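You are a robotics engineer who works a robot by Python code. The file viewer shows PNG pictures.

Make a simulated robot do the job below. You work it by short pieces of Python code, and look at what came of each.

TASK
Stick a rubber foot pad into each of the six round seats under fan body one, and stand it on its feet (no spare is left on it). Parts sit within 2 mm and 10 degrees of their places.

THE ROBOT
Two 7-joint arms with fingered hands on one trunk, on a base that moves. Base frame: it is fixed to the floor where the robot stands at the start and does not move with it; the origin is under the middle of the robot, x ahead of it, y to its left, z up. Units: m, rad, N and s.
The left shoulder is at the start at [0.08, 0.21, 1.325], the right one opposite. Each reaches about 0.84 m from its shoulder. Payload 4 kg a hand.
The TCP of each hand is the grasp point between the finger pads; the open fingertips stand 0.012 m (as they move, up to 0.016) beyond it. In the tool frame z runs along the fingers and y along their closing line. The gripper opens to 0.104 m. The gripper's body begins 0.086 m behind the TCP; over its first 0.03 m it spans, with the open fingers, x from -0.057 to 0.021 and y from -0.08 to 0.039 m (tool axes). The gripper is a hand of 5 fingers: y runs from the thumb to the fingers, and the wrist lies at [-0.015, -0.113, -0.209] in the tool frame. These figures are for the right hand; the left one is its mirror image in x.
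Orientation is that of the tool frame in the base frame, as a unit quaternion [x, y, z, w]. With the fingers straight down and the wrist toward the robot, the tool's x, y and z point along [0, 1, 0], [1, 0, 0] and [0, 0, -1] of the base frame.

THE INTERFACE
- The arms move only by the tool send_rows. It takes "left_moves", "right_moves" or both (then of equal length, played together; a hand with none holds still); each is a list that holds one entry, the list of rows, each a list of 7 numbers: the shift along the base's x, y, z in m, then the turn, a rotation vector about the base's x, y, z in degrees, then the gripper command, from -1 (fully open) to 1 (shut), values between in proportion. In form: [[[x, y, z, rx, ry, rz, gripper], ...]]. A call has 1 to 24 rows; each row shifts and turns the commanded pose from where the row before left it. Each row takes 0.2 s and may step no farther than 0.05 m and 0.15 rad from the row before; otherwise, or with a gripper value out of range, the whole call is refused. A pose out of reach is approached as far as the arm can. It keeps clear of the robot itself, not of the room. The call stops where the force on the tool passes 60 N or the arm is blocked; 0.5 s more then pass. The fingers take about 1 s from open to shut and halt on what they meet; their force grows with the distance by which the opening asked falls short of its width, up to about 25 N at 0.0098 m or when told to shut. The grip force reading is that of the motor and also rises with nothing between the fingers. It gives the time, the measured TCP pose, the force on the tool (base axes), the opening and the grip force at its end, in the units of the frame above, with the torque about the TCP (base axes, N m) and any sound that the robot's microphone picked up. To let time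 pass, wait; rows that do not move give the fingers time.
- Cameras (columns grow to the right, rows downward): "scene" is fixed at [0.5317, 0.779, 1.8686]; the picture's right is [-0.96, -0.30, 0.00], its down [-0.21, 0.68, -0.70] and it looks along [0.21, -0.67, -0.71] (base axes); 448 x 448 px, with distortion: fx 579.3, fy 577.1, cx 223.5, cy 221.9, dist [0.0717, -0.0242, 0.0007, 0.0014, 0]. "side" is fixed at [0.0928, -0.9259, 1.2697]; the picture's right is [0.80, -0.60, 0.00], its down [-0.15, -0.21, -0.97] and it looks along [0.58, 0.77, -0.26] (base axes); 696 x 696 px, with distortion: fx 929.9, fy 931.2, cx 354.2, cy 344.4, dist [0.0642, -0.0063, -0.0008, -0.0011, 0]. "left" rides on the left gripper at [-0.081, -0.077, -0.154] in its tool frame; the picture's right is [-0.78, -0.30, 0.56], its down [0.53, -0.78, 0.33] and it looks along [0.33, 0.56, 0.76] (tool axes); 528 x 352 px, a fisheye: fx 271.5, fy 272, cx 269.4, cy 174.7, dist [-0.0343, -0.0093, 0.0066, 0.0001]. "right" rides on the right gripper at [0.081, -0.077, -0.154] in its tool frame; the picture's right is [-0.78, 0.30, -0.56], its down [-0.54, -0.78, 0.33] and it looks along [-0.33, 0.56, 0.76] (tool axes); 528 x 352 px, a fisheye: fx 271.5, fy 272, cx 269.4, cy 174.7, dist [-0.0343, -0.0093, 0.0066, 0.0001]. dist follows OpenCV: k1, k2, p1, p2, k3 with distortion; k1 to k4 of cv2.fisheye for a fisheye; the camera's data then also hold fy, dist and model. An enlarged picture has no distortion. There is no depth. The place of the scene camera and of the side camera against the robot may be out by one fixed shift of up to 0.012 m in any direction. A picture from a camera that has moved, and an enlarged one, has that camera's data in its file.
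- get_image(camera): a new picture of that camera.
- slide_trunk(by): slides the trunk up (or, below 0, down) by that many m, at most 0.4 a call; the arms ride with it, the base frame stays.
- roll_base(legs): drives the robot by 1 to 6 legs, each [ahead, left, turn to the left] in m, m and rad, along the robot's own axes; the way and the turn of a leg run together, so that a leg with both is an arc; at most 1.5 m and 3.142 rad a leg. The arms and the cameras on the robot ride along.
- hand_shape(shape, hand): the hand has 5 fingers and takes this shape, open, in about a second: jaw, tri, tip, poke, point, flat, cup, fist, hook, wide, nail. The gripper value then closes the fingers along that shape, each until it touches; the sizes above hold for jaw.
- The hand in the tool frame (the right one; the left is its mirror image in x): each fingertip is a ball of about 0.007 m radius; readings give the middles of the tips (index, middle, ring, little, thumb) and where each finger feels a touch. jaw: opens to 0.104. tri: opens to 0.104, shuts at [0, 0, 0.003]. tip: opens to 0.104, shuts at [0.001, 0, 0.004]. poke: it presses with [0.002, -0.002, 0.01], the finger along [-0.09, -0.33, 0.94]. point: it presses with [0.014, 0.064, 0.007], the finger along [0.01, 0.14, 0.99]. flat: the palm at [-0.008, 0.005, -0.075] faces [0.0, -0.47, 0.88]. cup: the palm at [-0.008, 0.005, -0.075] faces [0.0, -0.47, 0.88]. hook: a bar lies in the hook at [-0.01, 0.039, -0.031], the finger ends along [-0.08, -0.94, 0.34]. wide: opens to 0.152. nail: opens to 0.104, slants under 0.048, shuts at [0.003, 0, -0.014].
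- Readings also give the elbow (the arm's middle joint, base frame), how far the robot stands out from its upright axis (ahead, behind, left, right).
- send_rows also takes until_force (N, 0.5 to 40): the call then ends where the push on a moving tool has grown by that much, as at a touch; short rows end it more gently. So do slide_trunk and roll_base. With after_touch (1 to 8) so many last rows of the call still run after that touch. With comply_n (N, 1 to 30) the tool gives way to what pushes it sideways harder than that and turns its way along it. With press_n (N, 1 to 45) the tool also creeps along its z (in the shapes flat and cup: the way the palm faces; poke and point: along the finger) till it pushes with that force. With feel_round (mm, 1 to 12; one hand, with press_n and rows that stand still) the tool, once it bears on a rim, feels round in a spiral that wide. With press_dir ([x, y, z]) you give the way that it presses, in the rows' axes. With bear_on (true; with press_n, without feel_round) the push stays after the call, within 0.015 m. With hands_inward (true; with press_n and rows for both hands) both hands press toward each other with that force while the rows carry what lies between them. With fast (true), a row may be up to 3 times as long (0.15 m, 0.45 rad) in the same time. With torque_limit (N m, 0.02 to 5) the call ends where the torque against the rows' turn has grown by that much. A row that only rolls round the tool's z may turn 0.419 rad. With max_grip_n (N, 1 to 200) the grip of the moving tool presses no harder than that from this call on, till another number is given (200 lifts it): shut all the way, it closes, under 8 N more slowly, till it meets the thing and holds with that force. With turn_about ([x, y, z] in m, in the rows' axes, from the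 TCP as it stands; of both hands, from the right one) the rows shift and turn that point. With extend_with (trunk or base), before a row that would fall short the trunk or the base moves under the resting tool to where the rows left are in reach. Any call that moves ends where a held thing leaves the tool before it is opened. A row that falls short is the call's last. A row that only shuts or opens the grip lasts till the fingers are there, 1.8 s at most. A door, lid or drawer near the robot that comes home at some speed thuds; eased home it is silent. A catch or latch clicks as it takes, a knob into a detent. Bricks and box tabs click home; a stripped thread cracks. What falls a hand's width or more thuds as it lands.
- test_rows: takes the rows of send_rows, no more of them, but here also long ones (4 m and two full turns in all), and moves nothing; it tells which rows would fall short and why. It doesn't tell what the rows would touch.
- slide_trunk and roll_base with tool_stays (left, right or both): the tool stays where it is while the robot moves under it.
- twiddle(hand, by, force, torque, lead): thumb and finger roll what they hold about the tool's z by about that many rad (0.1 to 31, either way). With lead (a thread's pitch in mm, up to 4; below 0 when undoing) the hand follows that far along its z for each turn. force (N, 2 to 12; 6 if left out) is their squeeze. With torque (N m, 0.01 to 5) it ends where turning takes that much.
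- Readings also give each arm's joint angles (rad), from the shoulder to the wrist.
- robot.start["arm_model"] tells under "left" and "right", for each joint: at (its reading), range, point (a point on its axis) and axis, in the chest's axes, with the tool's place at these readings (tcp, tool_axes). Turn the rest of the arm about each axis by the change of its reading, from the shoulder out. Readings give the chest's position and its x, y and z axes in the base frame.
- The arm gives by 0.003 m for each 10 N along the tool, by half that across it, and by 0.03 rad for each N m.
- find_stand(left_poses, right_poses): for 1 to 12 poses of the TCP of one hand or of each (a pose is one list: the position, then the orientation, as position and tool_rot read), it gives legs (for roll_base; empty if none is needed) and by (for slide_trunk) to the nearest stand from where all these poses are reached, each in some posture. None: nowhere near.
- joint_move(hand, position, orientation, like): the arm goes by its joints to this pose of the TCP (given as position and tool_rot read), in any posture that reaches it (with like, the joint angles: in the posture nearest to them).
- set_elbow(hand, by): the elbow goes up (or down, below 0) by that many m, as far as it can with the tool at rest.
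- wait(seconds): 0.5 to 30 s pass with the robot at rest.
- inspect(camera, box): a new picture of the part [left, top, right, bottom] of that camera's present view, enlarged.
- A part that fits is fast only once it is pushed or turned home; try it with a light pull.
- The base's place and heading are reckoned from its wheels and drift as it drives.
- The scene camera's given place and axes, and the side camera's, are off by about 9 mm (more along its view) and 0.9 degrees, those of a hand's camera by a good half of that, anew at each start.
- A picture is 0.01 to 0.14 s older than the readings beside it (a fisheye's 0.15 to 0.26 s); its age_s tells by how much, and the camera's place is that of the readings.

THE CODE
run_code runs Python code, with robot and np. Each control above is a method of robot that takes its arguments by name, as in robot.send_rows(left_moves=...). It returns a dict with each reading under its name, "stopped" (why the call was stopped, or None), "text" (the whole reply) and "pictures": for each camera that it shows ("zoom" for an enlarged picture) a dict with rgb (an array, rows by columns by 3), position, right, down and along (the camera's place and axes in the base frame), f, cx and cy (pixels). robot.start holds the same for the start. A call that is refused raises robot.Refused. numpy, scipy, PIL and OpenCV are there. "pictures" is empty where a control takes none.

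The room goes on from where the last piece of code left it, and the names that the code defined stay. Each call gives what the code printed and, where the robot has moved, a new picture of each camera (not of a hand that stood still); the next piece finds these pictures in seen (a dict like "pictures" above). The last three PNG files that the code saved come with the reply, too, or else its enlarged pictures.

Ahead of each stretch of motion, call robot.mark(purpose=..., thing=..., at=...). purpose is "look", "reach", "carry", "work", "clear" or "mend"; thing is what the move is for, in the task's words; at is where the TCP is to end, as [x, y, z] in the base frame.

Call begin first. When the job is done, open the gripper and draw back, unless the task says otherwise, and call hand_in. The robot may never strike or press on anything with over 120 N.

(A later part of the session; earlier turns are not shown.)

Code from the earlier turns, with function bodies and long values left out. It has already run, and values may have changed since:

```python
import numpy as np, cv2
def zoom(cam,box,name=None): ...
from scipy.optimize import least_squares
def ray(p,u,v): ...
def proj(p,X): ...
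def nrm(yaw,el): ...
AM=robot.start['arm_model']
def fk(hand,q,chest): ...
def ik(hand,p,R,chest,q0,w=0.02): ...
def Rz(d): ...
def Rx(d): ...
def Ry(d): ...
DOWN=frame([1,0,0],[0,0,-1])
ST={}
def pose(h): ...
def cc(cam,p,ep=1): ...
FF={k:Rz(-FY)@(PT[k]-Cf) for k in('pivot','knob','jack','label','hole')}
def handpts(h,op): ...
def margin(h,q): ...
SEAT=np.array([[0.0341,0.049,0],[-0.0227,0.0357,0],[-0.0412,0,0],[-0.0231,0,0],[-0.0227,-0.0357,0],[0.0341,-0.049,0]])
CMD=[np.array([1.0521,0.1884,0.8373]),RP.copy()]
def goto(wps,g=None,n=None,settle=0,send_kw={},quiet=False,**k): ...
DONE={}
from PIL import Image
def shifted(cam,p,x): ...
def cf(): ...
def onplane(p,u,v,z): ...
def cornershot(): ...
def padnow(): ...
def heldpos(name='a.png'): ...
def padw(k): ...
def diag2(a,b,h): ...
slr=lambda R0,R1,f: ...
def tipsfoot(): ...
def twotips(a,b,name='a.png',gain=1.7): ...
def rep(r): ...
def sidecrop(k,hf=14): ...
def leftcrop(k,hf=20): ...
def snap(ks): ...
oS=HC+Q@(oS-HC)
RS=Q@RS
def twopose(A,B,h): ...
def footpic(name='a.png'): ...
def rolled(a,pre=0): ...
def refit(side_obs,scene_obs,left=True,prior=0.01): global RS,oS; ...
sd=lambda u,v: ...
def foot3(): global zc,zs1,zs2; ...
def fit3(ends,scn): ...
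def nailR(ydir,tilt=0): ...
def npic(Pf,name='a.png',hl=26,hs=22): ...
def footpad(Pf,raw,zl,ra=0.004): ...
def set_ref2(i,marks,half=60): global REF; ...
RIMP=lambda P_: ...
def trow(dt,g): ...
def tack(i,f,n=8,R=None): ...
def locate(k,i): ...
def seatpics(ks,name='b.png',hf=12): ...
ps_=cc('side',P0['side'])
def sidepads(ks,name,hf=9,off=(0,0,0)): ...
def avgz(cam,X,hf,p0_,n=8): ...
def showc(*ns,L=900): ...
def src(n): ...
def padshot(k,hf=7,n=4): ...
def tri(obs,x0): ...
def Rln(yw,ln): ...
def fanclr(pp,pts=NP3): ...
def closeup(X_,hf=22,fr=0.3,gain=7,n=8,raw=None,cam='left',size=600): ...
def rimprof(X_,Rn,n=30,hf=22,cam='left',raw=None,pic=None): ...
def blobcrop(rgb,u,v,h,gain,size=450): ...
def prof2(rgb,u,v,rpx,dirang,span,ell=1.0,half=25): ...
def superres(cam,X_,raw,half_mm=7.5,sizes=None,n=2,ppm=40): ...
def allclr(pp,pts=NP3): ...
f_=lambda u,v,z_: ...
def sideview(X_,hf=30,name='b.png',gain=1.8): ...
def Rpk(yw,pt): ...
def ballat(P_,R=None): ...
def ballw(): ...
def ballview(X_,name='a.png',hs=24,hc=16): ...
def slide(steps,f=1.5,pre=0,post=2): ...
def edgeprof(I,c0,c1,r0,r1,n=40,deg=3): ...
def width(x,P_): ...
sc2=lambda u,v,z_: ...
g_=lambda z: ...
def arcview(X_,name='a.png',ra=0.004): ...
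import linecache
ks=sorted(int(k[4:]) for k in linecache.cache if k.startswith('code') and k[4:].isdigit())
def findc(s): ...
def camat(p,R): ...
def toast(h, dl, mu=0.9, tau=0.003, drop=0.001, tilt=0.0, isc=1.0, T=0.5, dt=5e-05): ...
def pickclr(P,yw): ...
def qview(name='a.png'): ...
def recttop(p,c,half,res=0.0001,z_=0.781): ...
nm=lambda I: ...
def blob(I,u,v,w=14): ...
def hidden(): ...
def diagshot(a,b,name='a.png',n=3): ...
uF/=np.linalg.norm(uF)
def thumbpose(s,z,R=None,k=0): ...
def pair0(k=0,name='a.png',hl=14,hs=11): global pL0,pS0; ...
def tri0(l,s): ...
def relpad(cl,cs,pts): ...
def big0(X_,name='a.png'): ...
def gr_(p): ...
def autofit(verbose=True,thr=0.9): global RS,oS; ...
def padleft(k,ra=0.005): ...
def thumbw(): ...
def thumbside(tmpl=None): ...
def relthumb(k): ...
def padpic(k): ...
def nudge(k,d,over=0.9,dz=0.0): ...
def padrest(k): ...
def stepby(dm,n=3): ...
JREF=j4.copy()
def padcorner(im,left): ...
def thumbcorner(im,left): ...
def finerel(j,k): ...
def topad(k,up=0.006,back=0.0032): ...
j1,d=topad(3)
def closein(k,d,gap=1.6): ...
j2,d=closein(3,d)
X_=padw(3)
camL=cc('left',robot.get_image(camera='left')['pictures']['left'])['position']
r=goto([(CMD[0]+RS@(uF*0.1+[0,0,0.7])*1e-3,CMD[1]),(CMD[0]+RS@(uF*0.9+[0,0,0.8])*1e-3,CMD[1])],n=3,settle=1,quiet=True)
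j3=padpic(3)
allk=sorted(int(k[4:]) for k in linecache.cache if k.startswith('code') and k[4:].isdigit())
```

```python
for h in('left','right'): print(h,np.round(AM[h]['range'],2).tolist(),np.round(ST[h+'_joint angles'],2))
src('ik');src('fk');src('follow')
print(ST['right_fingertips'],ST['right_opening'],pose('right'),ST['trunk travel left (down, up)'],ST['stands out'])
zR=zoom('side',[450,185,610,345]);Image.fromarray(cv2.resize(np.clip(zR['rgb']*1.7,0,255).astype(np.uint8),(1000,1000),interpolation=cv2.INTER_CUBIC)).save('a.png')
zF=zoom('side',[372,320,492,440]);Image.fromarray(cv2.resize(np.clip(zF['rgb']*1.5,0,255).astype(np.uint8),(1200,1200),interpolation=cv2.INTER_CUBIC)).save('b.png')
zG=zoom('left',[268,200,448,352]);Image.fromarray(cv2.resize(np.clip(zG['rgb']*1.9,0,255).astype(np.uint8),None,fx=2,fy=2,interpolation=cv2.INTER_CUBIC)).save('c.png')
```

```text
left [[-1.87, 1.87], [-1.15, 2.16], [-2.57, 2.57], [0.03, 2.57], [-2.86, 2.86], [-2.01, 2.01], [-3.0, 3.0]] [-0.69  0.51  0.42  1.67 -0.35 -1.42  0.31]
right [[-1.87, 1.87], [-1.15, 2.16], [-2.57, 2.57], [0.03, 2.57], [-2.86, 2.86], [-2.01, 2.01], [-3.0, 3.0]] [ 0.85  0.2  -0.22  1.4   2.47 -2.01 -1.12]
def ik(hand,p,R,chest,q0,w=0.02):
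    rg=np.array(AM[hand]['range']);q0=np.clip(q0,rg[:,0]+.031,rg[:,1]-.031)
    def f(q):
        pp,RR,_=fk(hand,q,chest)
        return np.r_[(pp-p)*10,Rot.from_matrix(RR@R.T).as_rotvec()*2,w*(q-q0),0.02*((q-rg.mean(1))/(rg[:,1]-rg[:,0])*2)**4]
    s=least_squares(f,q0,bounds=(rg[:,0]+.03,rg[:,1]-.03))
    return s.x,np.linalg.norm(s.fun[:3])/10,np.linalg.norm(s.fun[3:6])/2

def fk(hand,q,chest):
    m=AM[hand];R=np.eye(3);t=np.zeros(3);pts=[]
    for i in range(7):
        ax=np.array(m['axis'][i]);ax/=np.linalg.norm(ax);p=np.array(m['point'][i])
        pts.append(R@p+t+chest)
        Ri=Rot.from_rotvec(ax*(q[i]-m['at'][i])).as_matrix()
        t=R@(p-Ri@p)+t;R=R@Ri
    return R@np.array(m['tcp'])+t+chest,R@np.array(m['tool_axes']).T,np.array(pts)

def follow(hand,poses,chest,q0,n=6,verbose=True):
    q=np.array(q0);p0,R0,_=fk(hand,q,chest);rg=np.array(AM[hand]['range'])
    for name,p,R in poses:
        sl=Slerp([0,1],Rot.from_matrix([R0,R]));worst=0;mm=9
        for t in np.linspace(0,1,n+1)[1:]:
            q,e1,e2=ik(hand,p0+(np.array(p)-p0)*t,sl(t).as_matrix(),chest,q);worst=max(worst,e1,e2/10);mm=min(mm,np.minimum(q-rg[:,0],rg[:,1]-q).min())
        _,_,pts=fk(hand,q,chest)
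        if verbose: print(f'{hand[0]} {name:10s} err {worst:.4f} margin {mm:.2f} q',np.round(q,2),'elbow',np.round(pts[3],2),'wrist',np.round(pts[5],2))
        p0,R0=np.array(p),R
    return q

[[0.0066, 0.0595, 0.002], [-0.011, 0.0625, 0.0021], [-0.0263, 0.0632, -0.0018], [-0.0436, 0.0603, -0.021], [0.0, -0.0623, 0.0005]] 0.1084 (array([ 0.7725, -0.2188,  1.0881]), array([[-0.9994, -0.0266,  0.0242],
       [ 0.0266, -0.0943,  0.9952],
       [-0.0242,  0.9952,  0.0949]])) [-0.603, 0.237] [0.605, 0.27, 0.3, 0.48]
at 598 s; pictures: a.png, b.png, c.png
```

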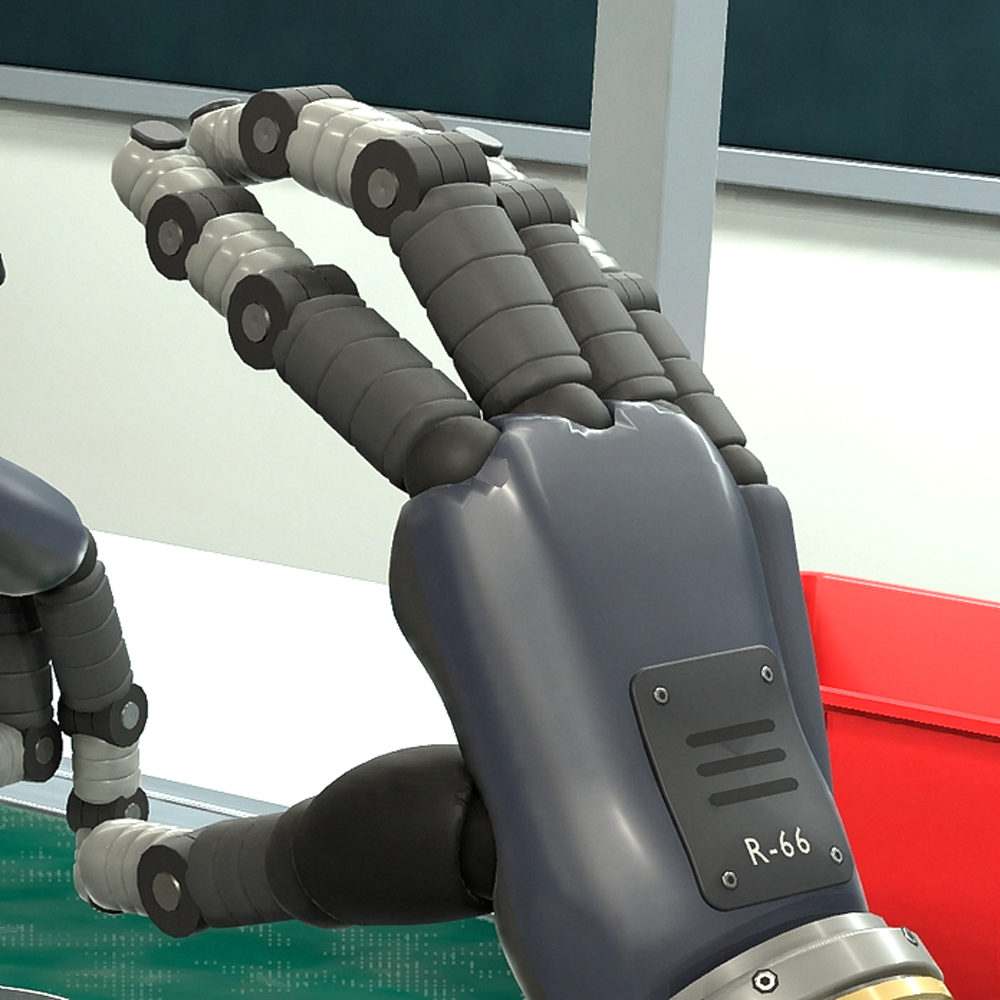

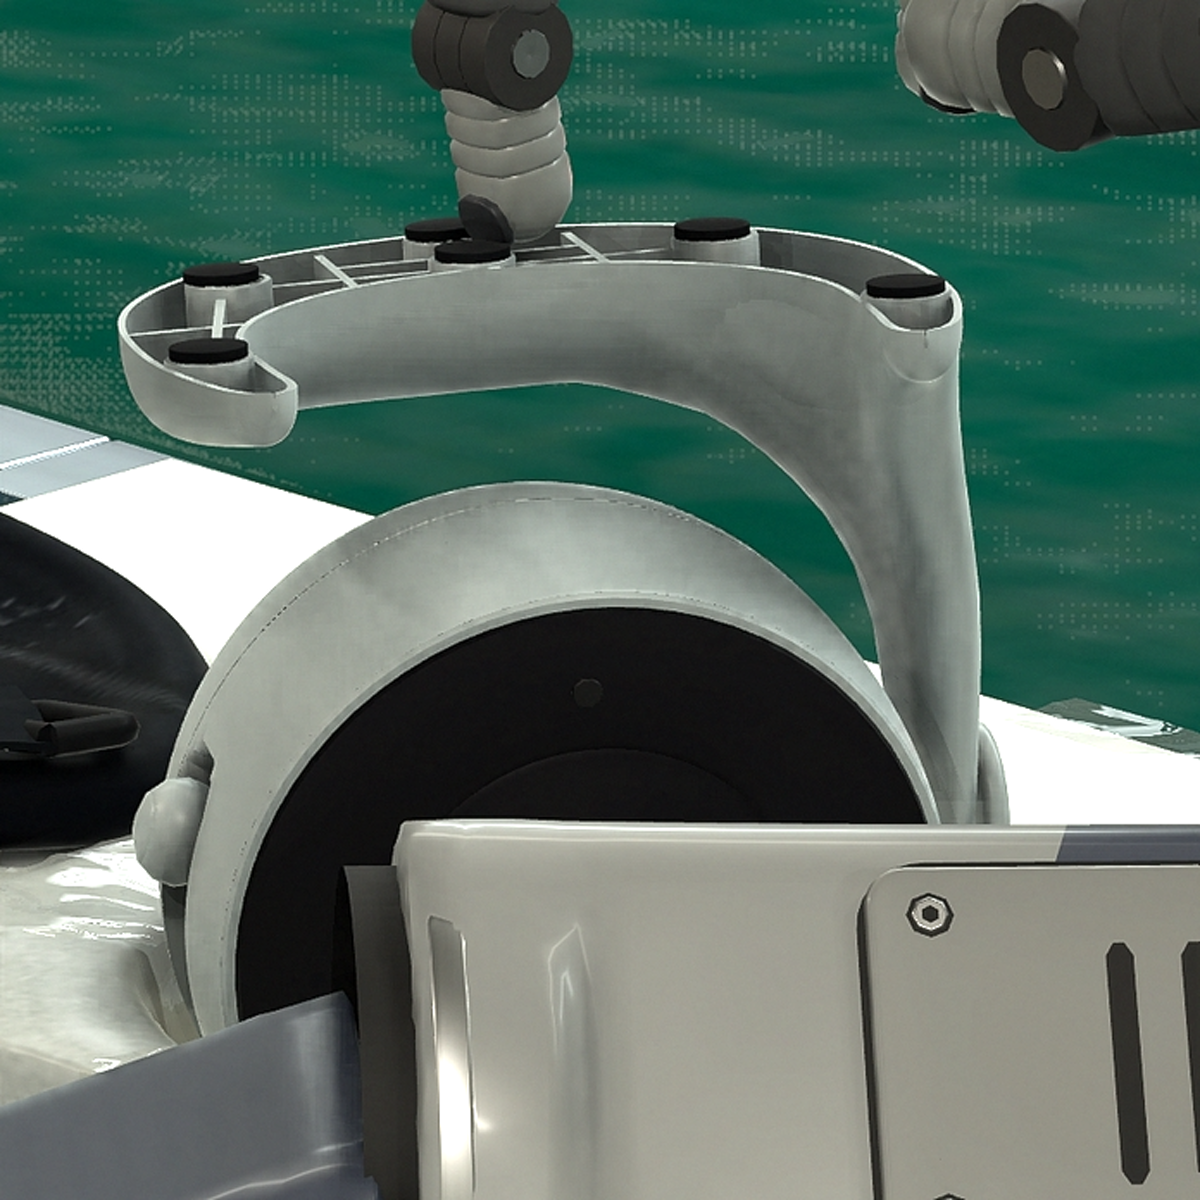

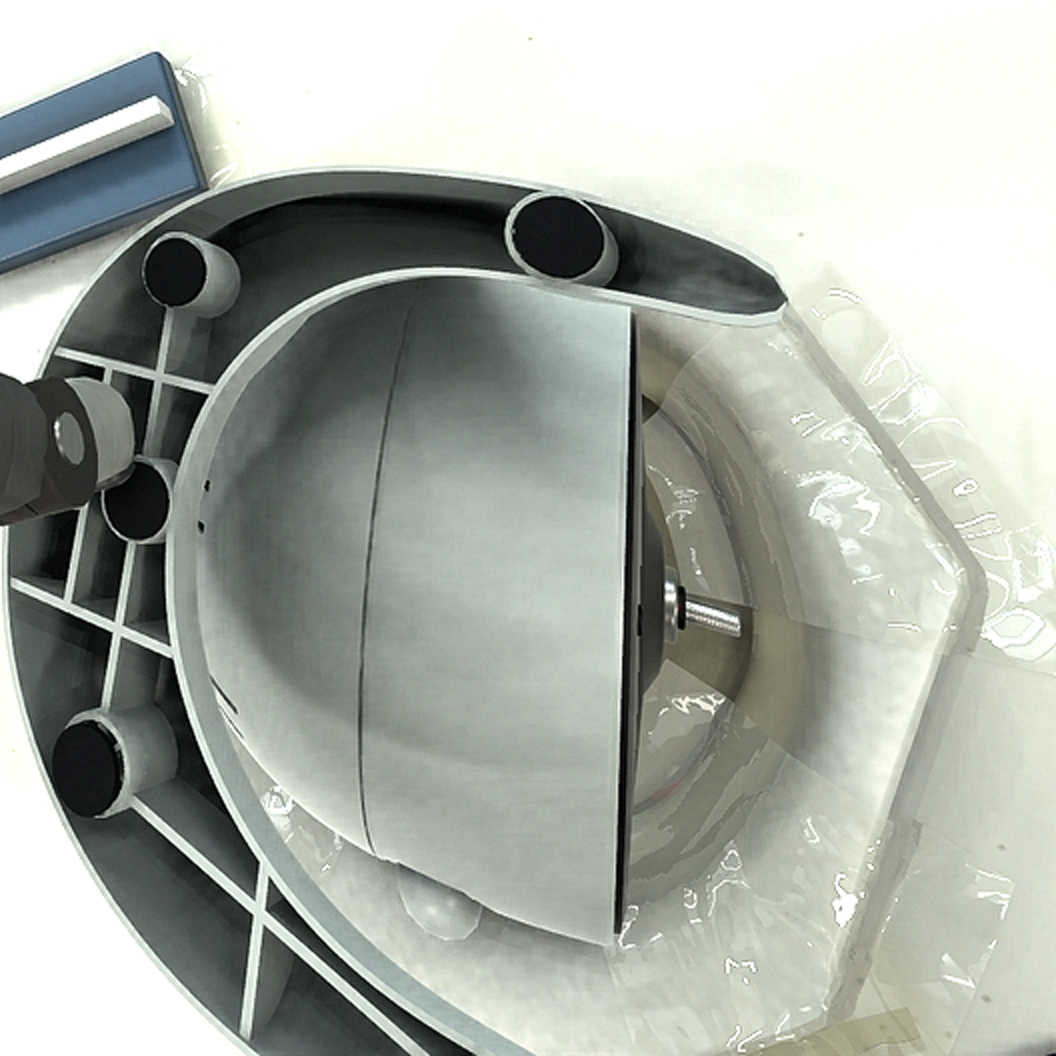

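```python
pG=cc('left',zG);pF_=cc('side',zF);g2=lambda u,v:(np.array([u,v])+.5)/2-.5;f2=lambda u,v:(np.array([u,v])+.5)*696/1200-.5
ob=[(5,560,234),(4,174,271),(3,135,504),(1,83,770)]
s=least_squares(lambda x:np.concatenate([(proj(shifted('left',pG,x),oS+RS@(SEAT[k]+DONE[k]+[0,0,-0.0005]))[0]-g2(u,v))/0.7 for k,u,v in ob]+[x[:3]/0.002,x[3:]/0.008]),np.zeros(6),x_scale=[.001]*3+[.01]*3);print(np.round(s.fun,1),np.round(s.x*1e3,1));pG2=shifted('left',pG,s.x)
OUT=np.array([onplane(pG2,*g2(u,v),0.0007) for u,v in[(775,262),(650,210),(500,180),(420,169),(350,165),(270,173),(200,195),(110,265),(50,355),(10,470),(2,560),(15,700),(50,810),(110,925),(190,1020)]]);print(np.round(OUT[:,:2]*1e3,1).tolist())
INN=np.array([onplane(pG2,*g2(u,v),0.0007) for u,v in[(780,322),(600,293),(440,275),(330,298),(245,363),(190,460),(175,580),(187,690),(232,810),(305,912),(405,1003),(495,1047)]]);print(np.round(INN[:,:2]*1e3,1).tolist())
def circd(p,uv,c,n,r):
    o,d=ray(p,*uv);e1=np.cross(n,[0,0,1]);e1/=np.linalg.norm(e1);e2=np.cross(n,e1);a=np.linspace(0,2*np.pi,1440);P=c+r*(np.outer(np.cos(a),e1)+np.outer(np.sin(a),e2))
    return np.linalg.norm(np.cross(P-o,d),axis=1).min()
def hres(x):
    c=oS+RS@x[:3];n=RS@nrm(x[3],x[4]) if False else RS@np.array([np.cos(x[4])*np.cos(x[3]),np.sin(x[3])*np.cos(x[4]),np.sin(x[4])]);r=[]
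    for uv in[(631,312),(629,450),(625,600),(620,800),(614,940)]: r.append(circd(pG2,g2(*uv),c+x[5]*n,n,x[6]))
    for uv in[(412,300),(392,400),(377,500),(368,600),(365,700),(366,790),(372,845)]: r.append(circd(pG2,g2(*uv),c-0.0022*n,n,0.0545))
    for uv in[(238,1000),(250,880),(300,765),(400,670),(500,625),(600,608),(700,620),(800,665),(880,740),(925,820)]: r.append(circd(pF_,f2(*uv),c+(x[5]+0.0005)*n,n,x[6]-0.002))
    for uv in[(180,750),(250,610),(350,530),(500,483)]: o,d=ray(pF_,*f2(*uv));r.append(np.linalg.norm(np.cross(c-o,d))-0.0547)
    return np.r_[np.array(r)*1e3,(x[:3]-[0,0.003,0.0885])/0.002,x[3]/0.02]
s=least_squares(hres,[0,0.003,0.0885,0,0.3,0.033,0.052],x_scale=[.001]*3+[.02,.02,.001,.001],diff_step=None,loss='soft_l1');print(np.round(s.x*[1e3,1e3,1e3,57.3,57.3,1e3,1e3],1),np.round(s.fun,1))
```

```text
[-0.2  1.  -0.4  0.4 -0.9 -3.3  1.3  1.7  0.3  0.1 -0.5  0.3 -0.6 -0.6] [ 0.7  0.2 -1.   2.1 -4.7 -4.8]
[[58.5, -49.3], [45.2, -54.1], [26.4, -56.1], [15.0, -56.6], [4.3, -56.1], [-8.9, -53.5], [-21.0, -48.4], [-36.1, -34.2], [-44.9, -17.1], [-48.3, 2.6], [-46.2, 16.1], [-38.4, 33.7], [-28.8, 44.4], [-16.3, 52.7], [-3.1, 56.7]]
[[59.0, -42.2], [39.7, -42.4], [19.3, -41.4], [3.7, -35.4], [-8.5, -23.4], [-15.2, -7.5], [-14.6, 9.2], [-10.1, 22.0], [-1.2, 32.9], [10.0, 39.2], [22.7, 42.3], [32.5, 41.5]]
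[-0.9  0.5 85.  -0.3  7.4 32.2 52.2] [ 0.1  0.   0.1  0.1  0.1  0.9  0.1  0.   0.1  0.4  0.2  0.1  0.2  0.2
  0.6  0.5  0.1  0.1  0.3  0.5  0.2  0.4 -1.3  0.1  0.2  0.4 -0.5 -1.2
 -1.8 -0.3]
at 598 s; pictures: none, as the robot has not moved
```

```python
HCF=np.array([-0.0005,0.001,0.0855]);PITCH=7.4
GB=np.diag([-1.,-1,1]);GOFF=np.array([0.006,0,0.0035])
def lB(c,R): return np.array(c)+R@(GOFF-HCF),R@GB
def rG(c,R,phi,back=0,pitch=None):
    Rt=R@Ry(-(PITCH if pitch is None else pitch))@Rx(-phi)@Ry(10)@DOWN
    return np.array(c)-Rt@np.array([-0.0025,0.008,0.0185+back]),Rt
print(np.round(rG([0,0,0],np.eye(3),60)[1],2))
def fanR(psi,th): return Rz(psi)@Rx(th)
qR0=np.array(ST['right_joint angles']);qL0=np.array(ST['left_joint angles']);chest=np.array(ST['chest position'])
def track_ik(h,poses,q):
    rg=np.array(AM[h]['range']);w=0;m=9;Q=[]
    for p,R in poses:
        q,e1,e2=ik(h,p,R,chest,q);w=max(w,e1,e2/10);m=min(m,np.minimum(q-rg[:,0],rg[:,1]-q).min());Q.append(q)
    return w,m,np.array(Q)
def lerp(a,b,n): return [(a[0]+(b[0]-a[0])*t,slr(a[1],b[1],t)) for t in np.linspace(0,1,n+1)[1:]]
import time;t0=time.time()
cS=np.array([0.98,-0.13,0.868])
for phi,tau in((60,0),(60,20),(45,20),(30,30),(45,35)):
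  for psi in(-60,-30):
    cH=np.array([0.90,-0.03,1.06]);RH=fanR(psi,180-tau)
    a=track_ik('right',lerp(pose('right'),rG(cH,RH,phi,0.06),6)+[rG(cH,RH,phi)],qR0)
    l=track_ik('left',lerp(pose('left'),lB(cH,RH),5),qL0)
    out=[]
    for ps in(-40,0,40):
        path=[rG(cH+(cS+[0,0,0.06]-cH)*t,fanR(psi+(ps-psi)*t,(180-tau)*(1-t)),phi) for t in np.linspace(0,1,9)[1:]]+[rG(cS,fanR(ps,0),phi)]
        b=track_ik('right',path,a[2][-1]);out.append('%d: %.3f/%.2f'%(ps,b[0],b[1]))
    print(phi,tau,psi,'L %.3f/%.2f'%l[:2],'R %.3f/%.2f'%(a[0],margin('right',a[2][-1])),np.round(a[2][-1],1),out)
print(time.time()-t0)
```

```text
[[ 0.11  0.99 -0.11]
 [ 0.5  -0.15 -0.85]
 [-0.86  0.04 -0.51]]
60 0 -60 L 0.000/0.24 R 0.000/0.25 [ 1.1 -0.9 -0.8  1.7  2.3 -0.8 -1.1] ['-40: 0.019/0.03', '0: 0.015/0.03', '40: 0.027/0.03']
60 0 -30 L 0.000/0.14 R 0.000/0.73 [ 0.8 -0.4 -0.7  1.8  2.  -0.8 -0.3] ['-40: 0.019/0.03', '0: 0.000/0.09', '40: 0.000/0.34']
60 20 -60 L 0.000/0.18 R 0.000/0.22 [ 0.9 -0.9 -0.9  2.   2.1 -0.3 -1.1] ['-40: 0.075/0.03', '0: 0.005/0.03', '40: 0.039/0.03']
60 20 -30 L 0.000/0.16 R 0.000/0.52 [ 0.7 -0.4 -0.5  2.   1.4 -0.7  0.3] ['-40: 0.019/0.03', '0: 0.000/0.11', '40: 0.000/0.34']
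45 20 -60 L 0.000/0.18 R 0.000/0.22 [ 1.1 -0.9 -0.8  1.8  2.3 -0.7 -1.1] ['-40: 0.000/0.03', '0: 0.014/0.03', '40: 0.030/0.03']
45 20 -30 L 0.000/0.16 R 0.000/0.71 [ 0.8 -0.4 -0.6  1.8  1.9 -0.7 -0.2] ['-40: 0.000/0.03', '0: 0.000/0.13', '40: 0.000/0.44']
30 30 -60 L 0.000/0.14 R 0.000/0.22 [ 1.1 -0.9 -0.9  1.7  2.4 -0.9 -1.2] ['-40: 0.044/0.03', '0: 0.008/0.03', '40: 0.000/0.42']
30 30 -30 L 0.000/0.15 R 0.000/0.67 [ 0.9 -0.5 -0.7  1.8  2.1 -0.8 -0.4] ['-40: 0.000/0.03', '0: 0.000/0.18', '40: 0.000/0.52']
45 35 -60 L 0.000/0.11 R 0.000/0.19 [ 0.9 -1.  -0.9  2.   2.2 -0.3 -1.2] ['-40: 0.060/0.03', '0: 0.003/0.03', '40: 0.052/0.03']
45 35 -30 L 0.000/0.14 R 0.000/0.51 [ 0.7 -0.4 -0.6  2.1  1.4 -0.6  0.2] ['-40: 0.000/0.03', '0: 0.000/0.15', '40: 0.000/0.40']
40.16290497779846
at 598 s; pictures: none, as the robot has not moved
```

```python
def fanpts2():
    n=Ry(-PITCH)@np.array([1.,0,0]);u=np.array([-n[2],0,n[0]]);P=[[0,0,0,0.0545]];L=['head']
    for a in np.linspace(0,2*np.pi,24,endpoint=False):
        e=np.cos(a)*u+np.sin(a)*np.array([0,1,0]);P+=[[*(n*0.027+e*0.047),0.0055],[*(n*0.015+e*0.044),0.01]];L+=['rim']*2
    P+=[[*(n*0.049),0.002],[*(n*0.04),0.003],[*(Ry(22-PITCH)@FF['knob']),0.008]];L+=['shaft','shaft','knob']
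    for z in np.arange(0.012,-0.075,-0.008): P+=[[-0.011,-0.059,z,0.007],[0.0,-0.059,z,0.007]];L+=['neck']*2
    O=np.r_[OUT[:10],OUT[:10][::-1]*[1,-1,1]];I=np.r_[INN[:6],INN[:6][::-1]*[1,-1,1]]
    for A,sg in((O,1),(I,-1)):
        for a,b in zip(A[:-1],A[1:]):
            for t in(0,.33,.66):
                p=a+(b-a)*t;rad=np.r_[p[:2]-[0.01,0],0];rad/=np.linalg.norm(rad);P+=[[*(p-sg*rad*0.004+[0,0,0.004]-HCF),0.004]];L+=['foot']
    for k in range(6):
        for a in np.arange(0,6.28,0.785): P+=[[*(SEAT[k]+DONE[k]+0.0047*np.array([np.cos(a),np.sin(a),0])-HCF),0.0008]];L+=['pad']
    return np.array(P),np.array(L)
FP2,FL2=fanpts2()
def dense(h,op):
    P=handpts(h,op);out=[P]
    for i in list(range(0,16,4))+[16]:
        for j in range(3): out.append(np.array([P[i+j]+(P[i+j+1]-P[i+j])*t for t in(.33,.66)]))
    return np.vstack(out)
def clr2(h,pp,op,c,R):
    Hn=dense(h,op);A=pp[0]+Hn[:,:3]@pp[1].T;B=c+FP2[:,:3]@R.T;D=(np.linalg.norm(A[:,None]-B[None],axis=2)-Hn[:,3,None]-FP2[None,:,3]).min(0)
    return {k:int(round(D[FL2==k].min()*1e3)) for k in('head','rim','shaft','knob','neck','foot','pad')}
def armpts(h,pp,op,q):
    Hn=dense(h,op);A=np.c_[pp[0]+Hn[:,:3]@pp[1].T,Hn[:,3]];pts=fk(h,q,chest)[2]
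    return np.r_[A,[[*(pts[3]+(pts[5]-pts[3])*t),0.055] for t in np.linspace(0,1,7)],[[*(pts[1]+(pts[3]-pts[1])*t),0.06] for t in np.linspace(0.3,1,5)]]
def aclr(A,B): return (np.linalg.norm(A[:,None,:3]-B[None,:,:3],axis=2)-A[:,3,None]-B[None,:,3]).min()
for phi,tau,psi,cH in[(45,20,-40,[0.92,-0.05,1.04]),(45,15,-40,[0.95,-0.08,1.06]),(50,10,-35,[0.93,-0.06,1.06]),(45,20,-45,[0.96,-0.10,1.03]),(45,20,-30,[0.92,-0.03,1.0]),(40,25,-40,[0.96,-0.06,1.05])]:
    cH=np.array(cH);RH=fanR(psi,180-tau);gr=rG(cH,RH,phi);gl=lB(cH,RH)
    a=track_ik('right',lerp(pose('right'),rG(cH,RH,phi,0.06),6)+[gr],qR0);l=track_ik('left',lerp(pose('left'),gl,5),qL0)
    print(phi,tau,psi,cH,'L',np.round(l[2][-1],2),round(margin('left',l[2][-1]),2),'R',np.round(a[2][-1],2),round(margin('right',a[2][-1]),2))
    print('   elbows',np.round(fk('left',l[2][-1],chest)[2][[3,5]],2).tolist(),np.round(fk('right',a[2][-1],chest)[2][[3,5]],2).tolist(),'arms',round(aclr(armpts('left',gl,0.113,l[2][-1]),armpts('right',gr,0.11,a[2][-1])),3),clr2('right',gr,0.104,cH,RH))
print(clr2('left',gl,0.113,cH,RH),clr2('left',gl,0.135,cH,RH))
```

```text
45 20 -40 [ 0.92 -0.05  1.04] L [-1.09  1.56  1.06  1.11 -1.56 -1.83  0.83] 0.17 R [ 0.94 -0.52 -0.74  1.77  2.04 -0.69 -0.47] 0.63
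   elbows [[0.64, -0.06, 1.22], [0.91, -0.05, 1.35]] [[0.41, -0.08, 0.97], [0.7, -0.15, 0.94]] arms 0.08 {'head': -9, 'rim': 3, 'shaft': 1, 'knob': 38, 'neck': 57, 'foot': 80, 'pad': 90}
45 15 -40 [ 0.95 -0.08  1.06] L [-1.02  1.61  0.95  0.84 -1.51 -1.86  1.  ] 0.15 R [ 0.99 -0.35 -0.83  1.7   2.2  -0.65 -0.45] 0.66
   elbows [[0.66, -0.05, 1.23], [0.92, -0.1, 1.37]] [[0.44, -0.12, 0.95], [0.74, -0.17, 0.94]] arms 0.096 {'head': -9, 'rim': 3, 'shaft': 1, 'knob': 38, 'neck': 57, 'foot': 80, 'pad': 90}
50 10 -35 [ 0.93 -0.06  1.06] L [-1.13  1.57  0.96  0.99 -1.66 -1.86  1.01] 0.15 R [ 0.89 -0.36 -0.75  1.73  2.13 -0.71 -0.35] 0.73
   elbows [[0.63, -0.06, 1.22], [0.89, -0.1, 1.37]] [[0.43, -0.12, 0.95], [0.73, -0.17, 0.94]] arms 0.074 {'head': -9, 'rim': 3, 'shaft': 1, 'knob': 35, 'neck': 58, 'foot': 80, 'pad': 90}
45 20 -45 [ 0.96 -0.1   1.03] L [-0.93  1.56  0.91  0.74 -1.32 -1.84  1.  ] 0.17 R [ 1.02 -0.37 -0.8   1.68  2.17 -0.62 -0.51] 0.69
   elbows [[0.69, -0.03, 1.21], [0.95, -0.1, 1.34]] [[0.45, -0.11, 0.95], [0.74, -0.18, 0.93]] arms 0.096 {'head': -9, 'rim': 3, 'shaft': 1, 'knob': 38, 'neck': 57, 'foot': 80, 'pad': 90}
45 20 -30 [ 0.92 -0.03  1.  ] L [-1.1   1.47  1.09  1.22 -1.55 -1.81  0.94] 0.19 R [ 0.87 -0.36 -0.71  1.59  2.1  -0.81 -0.43] 0.77
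   elbows [[0.64, -0.06, 1.19], [0.91, -0.03, 1.31]] [[0.43, -0.12, 0.95], [0.72, -0.16, 0.9]] arms 0.073 {'head': -9, 'rim': 3, 'shaft': 1, 'knob': 38, 'neck': 57, 'foot': 80, 'pad': 90}
40 25 -40 [ 0.96 -0.06  1.05] L [-0.89  1.63  1.05  0.83 -1.43 -1.87  0.92] 0.14 R [ 0.98 -0.34 -0.89  1.71  2.15 -0.54 -0.48] 0.72
   elbows [[0.7, -0.03, 1.23], [0.97, -0.04, 1.36]] [[0.44, -0.12, 0.95], [0.74, -0.16, 0.95]] arms 0.097 {'head': -9, 'rim': 3, 'shaft': 1, 'knob': 40, 'neck': 55, 'foot': 81, 'pad': 91}
{'head': 40, 'rim': 43, 'shaft': 98, 'knob': 53, 'neck': -2, 'foot': -3, 'pad': 10} {'head': 47, 'rim': 49, 'shaft': 105, 'knob': 56, 'neck': 5, 'foot': 5, 'pad': 15}
at 598 s; pictures: none, as the robot has not moved
```

```python
KIN={h:(np.array([np.array(a)/np.linalg.norm(a) for a in AM[h]['axis']]),np.array(AM[h]['point']),np.array(AM[h]['at']),np.array(AM[h]['tcp']),np.array(AM[h]['tool_axes']).T,np.array(AM[h]['range'])) for h in('left','right')}
SK={h:np.array([[[0,-a[2],a[1]],[a[2],0,-a[0]],[-a[1],a[0],0]] for a in KIN[h][0]]) for h in KIN};SK2={h:SK[h]@SK[h] for h in KIN}
def fkj(h,q,ch):
    ax,pt,at,tcp,ta,rg=KIN[h];d=q-at;Ri=np.eye(3)+np.sin(d)[:,None,None]*SK[h]+(1-np.cos(d))[:,None,None]*SK2[h]
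    R=np.eye(3);t=np.array(ch,float);P=np.empty((7,3));A=np.empty((7,3))
    for i in range(7):
        P[i]=R@pt[i]+t;A[i]=R@ax[i];R=R@Ri[i];t=P[i]-R@pt[i]
    p=R@tcp+t;return p,R@ta,P,A
def logR(M):
    v=np.array([M[2,1]-M[1,2],M[0,2]-M[2,0],M[1,0]-M[0,1]])/2;s=np.linalg.norm(v);a=np.arctan2(s,(np.trace(M)-1)/2);return v*(a/s if s>1e-9 else 1)
def ikf(h,p,R,q,ch=None,it=14):
    ch=chest if ch is None else ch;rg=KIN[h][5];mid=rg.mean(1);hf=(rg[:,1]-rg[:,0])/2;q=q.copy();sg=1 if h=='left' else -1
    for k in range(it):
        pp,RR_,P,A=fkj(h,q,ch);e=np.r_[(p-pp)*4,logR(R@RR_.T)];J=np.r_[4*np.cross(A,pp-P).T,A.T]
        g=-((q-mid)/hf)**5/hf*0.5
        out=0.2-sg*(P[3,1]-ch[1])
        if out>0: g[:3]+=np.cross(A[:3],P[3]-P[:3])[:,1]*sg*out*14
        free=np.ones(7)
        for _ in range(2):
            Jf=J*free;Ji=Jf.T@np.linalg.inv(Jf@Jf.T+1e-3*np.eye(6));dq=Ji@e+(free*g-Ji@(Jf@g))*(k<it-3)
            bad=((q+dq<rg[:,0])|(q+dq>rg[:,1]))&((q-rg[:,0]<1e-3)|(rg[:,1]-q<1e-3))
            if not bad.any(): break
            free[bad]=0
        n=np.abs(dq).max();q=np.clip(q+dq*min(1,0.35/max(n,1e-9)),rg[:,0],rg[:,1])
    pp,RR_,P,A=fkj(h,q,ch);return q,max(np.linalg.norm(p-pp),np.linalg.norm(logR(R@RR_.T))/10),np.minimum(q-rg[:,0],rg[:,1]-q).min(),P
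def trk(h,poses,q,ch=None,it=9):
    w=0;m=9;Q=[];el=9;sg=1 if h=='left' else -1
    for p,R in poses:
        q,e,mm,P=ikf(h,p,R,q,ch,it);w=max(w,e);m=min(m,mm);Q.append(q);el=min(el,sg*P[3,1])
    return w,m,el,np.array(Q)
for h,q in(('left',qL0),('right',qR0)):
    p,R,P,A=fkj(h,q,chest);print(h,np.round(p-pose(h)[0],3),'flange axis in tool',np.round(R.T@A[6],2),'elbow',np.round(P[3],2),'wrist',np.round(P[5],2),'shoulder',np.round(P[1],2))
cF0=oS+RS@HCF;RF0=RS.copy();pick=lB(cF0,RF0);print('pick',np.round(pick[0],3))
t0=time.time()
QP={}
for h,q in(('left',qL0),('right',qR0)):
    w,m,el,Q=trk(h,lerp(pose(h),(pick[0]+[0,0,0.08],pick[1]),10)+[pick],q);QP[h]=Q[-1];print(h,round(w,4),round(m,2),round(el,2),np.round(Q[-1],2),np.round(fkj(h,Q[-1],chest)[2][3],2))
print(time.time()-t0)
```

```text
left [-0.003  0.002  0.002] flange axis in tool [ 0.  -0.6 -0.8] elbow [0.61 0.13 0.96] wrist [0.86 0.08 1.13] shoulder [0.52 0.22 1.23]
right [-0.002  0.002  0.001] flange axis in tool [0.  0.6 0.8] elbow [ 0.54 -0.24  0.93] wrist [ 0.79 -0.41  0.96] shoulder [ 0.52 -0.2   1.23]
pick [0.92  0.025 0.917]
left 0.0 0.33 0.16 [ 0.04  0.36 -0.43  1.8   0.28 -1.42  0.02] [0.61 0.23 0.94]
right 0.0 0.0 0.08 [-0.58  0.62 -0.31  1.42 -0.56 -1.88  1.09] [ 0.66 -0.12  0.97]
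0.16787052154541016
at 598 s; pictures: none, as the robot has not moved
```

```python
def hG(h,c,R,phi,back=0,pitch=None):
    Rt=R@Ry(-(PITCH if pitch is None else pitch))@Rx(-phi)@Ry(10)@DOWN
    return np.array(c)-Rt@np.array([-0.0025*(1 if h=='right' else -1),0.008,0.0185+back]),Rt
def fR(psi,tx,ty): return Rz(psi)@Rx(180-tx)@Ry(ty)
OTH={'left':'right','right':'left'};Q0={'left':qL0,'right':qR0}
COM=np.array([-0.003,-0.007,-0.017])
def lever(h,c,R,phi):
    p,Rt=hG(h,c,R,phi);return abs(np.cross(c+R@COM-p,[0,0,-1])@Rt[:,1])
import itertools
t0=time.time();HOLD={}
POS=[(x,y,z) for x in(0.90,1.0) for y in(-0.15,0.0,0.15) for z in(1.02,1.15)]
ORI=[(ps,tx,ty) for ps in(-150,-120,-90,-60,-30,0) for tx in(-40,-20,0,20,40) for ty in(-20,0,20)]
for H in('left','right'):
    for c in POS:
        for o in ORI:
            w,m,el,Q=trk(H,lerp(pick,lB(c,fR(*o)),3),QP[H],it=7)
            if w<0.002 and margin(H,Q[-1])>0.15 and el>0.05: HOLD[(H,c,o)]=Q[-1]
print(len(HOLD),time.time()-t0,sum(k[0]=='left' for k in HOLD))
```

```text
500 36.2158682346344 250
at 598 s; pictures: none, as the robot has not moved
```

```python
t0=time.time();rng=np.random.default_rng(0)
# posture library for each arm, to seed the solver
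LIB={}
for h in('left','right'):
    rg=KIN[h][5];sg=1 if h=='left' else -1;L=[]
    while len(L)<9000:
        q=rg[:,0]+0.2+(rg[:,1]-rg[:,0]-0.4)*rng.random(7);q[:4]=[rng.uniform(-1.2,1.2),rng.uniform(-0.2,1.3),rng.uniform(-1.2,1.2),rng.uniform(0.6,2.3)]
        p,R,P,A=fkj(h,q,chest)
        if 0.75<p[0]<1.15 and abs(p[1])<0.3 and 0.85<p[2]<1.3 and sg*P[3,1]>0.12: L.append(np.r_[q,p*6,R.ravel()/1.4])
    LIB[h]=np.array(L)
print(time.time()-t0)
def solve(h,pp,k=3):
    f=np.r_[pp[0]*6,pp[1].ravel()/1.4];idx=np.argsort(((LIB[h][:,7:]-f)**2).sum(1))[:k];out=[];sg=1 if h=='left' else -1
    for i in idx:
        q,e,m,P=ikf(h,pp[0],pp[1],LIB[h][i,:7],it=12)
        if e<0.002: out.append((min(m,(sg*P[3,1]-0.05)*4),q,P))
    return sorted(out,key=lambda t:-t[0])
CAND=[]
for (H,c,o),qh in HOLD.items():
    T=OTH[H];R=fR(*o)
    for phi in(0,30,55):
        pp=hG(T,c,R,phi);w=pp[0]+pp[1]@[0,-0.113,-0.209]
        if w[2]<0.87: continue
        s=solve(T,pp,2)
        if s and s[0][0]>0.2: CAND.append((min(s[0][0],margin(H,qh)),H,c,o,phi,s[0][1],qh))
print(len(CAND),time.time()-t0)
CAND.sort(key=lambda t:-t[0])
for cnd in CAND[:30]: print(round(cnd[0],2),cnd[1:5],np.round(cnd[5],1),np.round(cnd[6],1),round(lever(OTH[cnd[1]],np.array(cnd[2]),fR(*cnd[3]),cnd[4])*1e3))
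```

```text
30.877484560012817
292 44.34932518005371
0.75 ('right', (1.0, 0.15, 1.15), (-60, -40, -20), 30) [ 0.5  0.4 -0.5  1.1 -0.6  1.2 -2.3] [-0.1  0.9 -0.4  1.8  0.6 -1.2  0.3] 12
0.68 ('right', (1.0, 0.15, 1.15), (-30, -40, -20), 0) [ 0.3  0.4  0.1  1.3  2.  -1.2  0.8] [-0.   1.1 -0.2  1.2  1.3 -1.3 -0.5] 20
0.62 ('right', (1.0, 0.15, 1.15), (-60, -40, 0), 55) [ 0.2  0.3 -0.4  1.2 -0.2  1.1 -2.2] [-0.2  1.  -0.6  1.8  0.1 -1.4  0.5] 3
0.61 ('right', (0.9, 0.15, 1.15), (-30, -40, -20), 0) [ 0.8  0.1 -0.5  1.7  2.  -1.3  0.8] [-0.1  0.9 -0.2  1.7  1.2 -1.4 -0.2] 20
0.57 ('right', (1.0, 0.15, 1.15), (-30, -40, -20), 30) [ 1.   0.7 -1.7  1.4 -2.3 -0.9 -0.4] [-0.   1.1 -0.2  1.2  1.3 -1.3 -0.5] 12
0.57 ('right', (1.0, 0.0, 1.15), (-60, -40, -20), 55) [ 0.4  0.6 -1.5  1.3 -2.1 -1.  -0.3] [ 0.1  0.8 -0.1  1.9  0.9 -1.4 -0.1] 5
0.55 ('right', (1.0, 0.15, 1.15), (-30, -40, 0), 55) [ 0.5  0.5 -1.2  1.2 -2.3 -1.2 -0.1] [-0.   1.  -0.3  1.6  0.9 -1.2 -0.2] 3
0.54 ('right', (1.0, 0.0, 1.15), (-60, -40, -20), 0) [ 0.   0.7 -0.1  0.8  2.1 -1.5  0.7] [ 0.1  0.8 -0.1  1.9  0.9 -1.4 -0.1] 20
0.53 ('right', (1.0, 0.15, 1.15), (-60, -20, -20), 30) [ 0.9  0.3 -1.1  1.4 -0.4  0.8 -2.1] [-0.1  1.2 -0.4  1.5  0.7 -1.5  0.4] 0
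0.53 ('right', (1.0, 0.15, 1.15), (-60, -20, -20), 55) [ 0.4  0.  -0.5  1.8 -0.4  0.3 -2.1] [-0.1  1.2 -0.4  1.5  0.7 -1.5  0.4] 7
0.53 ('right', (1.0, 0.15, 1.02), (-30, 0, 0), 55) [ 0.1  0.4 -1.   1.2 -1.8 -1.4 -0.1] [-0.2  1.3 -0.6  1.   0.9 -1.5 -0.2] 21
0.52 ('right', (1.0, 0.15, 1.15), (-60, -40, -20), 55) [-0.7  0.2  0.8  1.5 -0.7  0.9 -2.1] [-0.1  0.9 -0.4  1.8  0.6 -1.2  0.3] 5
0.52 ('right', (1.0, 0.15, 1.15), (0, -40, 0), 55) [ 0.1  0.5 -0.8  1.  -2.2 -1.4 -0.6] [-0.1  1.2 -0.2  1.   1.5 -1.5 -0.9] 3
0.52 ('right', (1.0, 0.15, 1.02), (-30, -40, -20), 0) [ 0.6  0.4 -0.5  0.9  2.3 -1.4  0.3] [ 0.   0.8 -0.3  1.2  1.4 -1.2 -0.7] 20
0.51 ('right', (1.0, 0.15, 1.15), (-30, -20, 20), 55) [ 0.1  0.5 -0.9  1.1 -2.2 -1.4  0.1] [-0.1  1.3 -0.7  1.5  0.6 -1.5  0. ] 10
0.51 ('right', (1.0, 0.15, 1.02), (-30, 0, -20), 55) [ 0.2  0.2 -1.   1.4 -1.7 -1.1 -0.6] [-0.2  1.4 -0.5  0.5  1.1 -1.5 -0.4] 18
0.51 ('right', (1.0, 0.15, 1.15), (-30, -20, -20), 0) [ 0.2  0.3 -0.   1.4 -0.9  1.  -2.3] [-0.1  1.4 -0.3  0.9  1.2 -1.5 -0.3] 8
0.51 ('right', (1.0, 0.15, 1.15), (-30, -20, -20), 30) [ 1.   0.5 -1.6  1.6 -2.2 -0.8 -0.4] [-0.1  1.4 -0.3  0.9  1.2 -1.5 -0.3] 0
0.51 ('right', (1.0, 0.15, 1.15), (-30, -20, -20), 55) [ 0.1  0.2 -0.7  1.6 -1.9 -0.8 -0.8] [-0.1  1.4 -0.3  0.9  1.2 -1.5 -0.3] 7
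0.5 ('right', (0.9, 0.15, 1.15), (0, -40, 0), 0) [-0.7  0.   1.   1.6  2.3 -1.1  0.3] [-0.   1.  -0.2  1.5  1.4 -1.5 -0.6] 19
0.49 ('right', (1.0, 0.15, 1.15), (-30, -20, 0), 30) [ 0.6  0.6 -1.4  1.2 -2.4 -1.2 -0.1] [-0.1  1.3 -0.5  1.3  0.9 -1.5 -0.1] 2
0.48 ('right', (1.0, 0.0, 1.15), (-30, -40, 0), 0) [-0.1  0.6  0.1  0.9  2.3 -1.4  0.3] [ 0.2  0.9 -0.1  1.7  1.2 -1.5 -0.5] 19
0.48 ('right', (1.0, 0.0, 1.15), (-30, -40, 0), 55) [-0.1  0.7 -1.2  0.9 -2.  -1.5 -0.4] [ 0.2  0.9 -0.1  1.7  1.2 -1.5 -0.5] 3
0.48 ('right', (1.0, 0.0, 1.15), (-60, -40, -20), 30) [-0.4  0.4  0.3  1.1  2.3 -1.1  0.8] [ 0.1  0.8 -0.1  1.9  0.9 -1.4 -0.1] 12
0.48 ('right', (1.0, 0.15, 1.15), (-90, -40, -20), 55) [ 0.6  0.4 -0.7  1.2 -0.5  1.2 -1.7] [-0.2  1.  -0.7  1.9 -0.2 -1.5  0.9] 5
0.48 ('right', (1.0, 0.0, 1.15), (-60, -40, 0), 30) [-0.2  0.7 -0.1  0.6 -0.4  1.5 -2.5] [ 0.   0.8 -0.2  2.1  0.4 -1.5  0.1] 11
0.48 ('right', (0.9, 0.15, 1.15), (0, -40, 0), 55) [ 0.4  0.2 -1.   1.4 -2.4 -1.4 -0.7] [-0.   1.  -0.2  1.5  1.4 -1.5 -0.6] 3
0.47 ('right', (1.0, 0.15, 1.15), (-60, -20, -20), 0) [ 0.3  0.6 -0.1  1.  -0.9  1.5 -2.1] [-0.1  1.2 -0.4  1.5  0.7 -1.5  0.4] 8
0.46 ('right', (1.0, 0.15, 1.15), (-30, -40, 20), 55) [ 0.3  0.6 -1.1  0.9 -2.3 -1.5  0.2] [-0.1  0.9 -0.6  1.8  0.4 -1.2 -0. ] 3
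0.46 ('right', (1.0, 0.15, 1.02), (-30, 20, 20), 55) [-0.5  0.4 -0.4  1.1 -1.7 -1.5  0.1] [-0.5  1.6 -0.9  0.5  0.7 -1.6 -0.3] 30
at 598 s; pictures: none, as the robot has not moved
```

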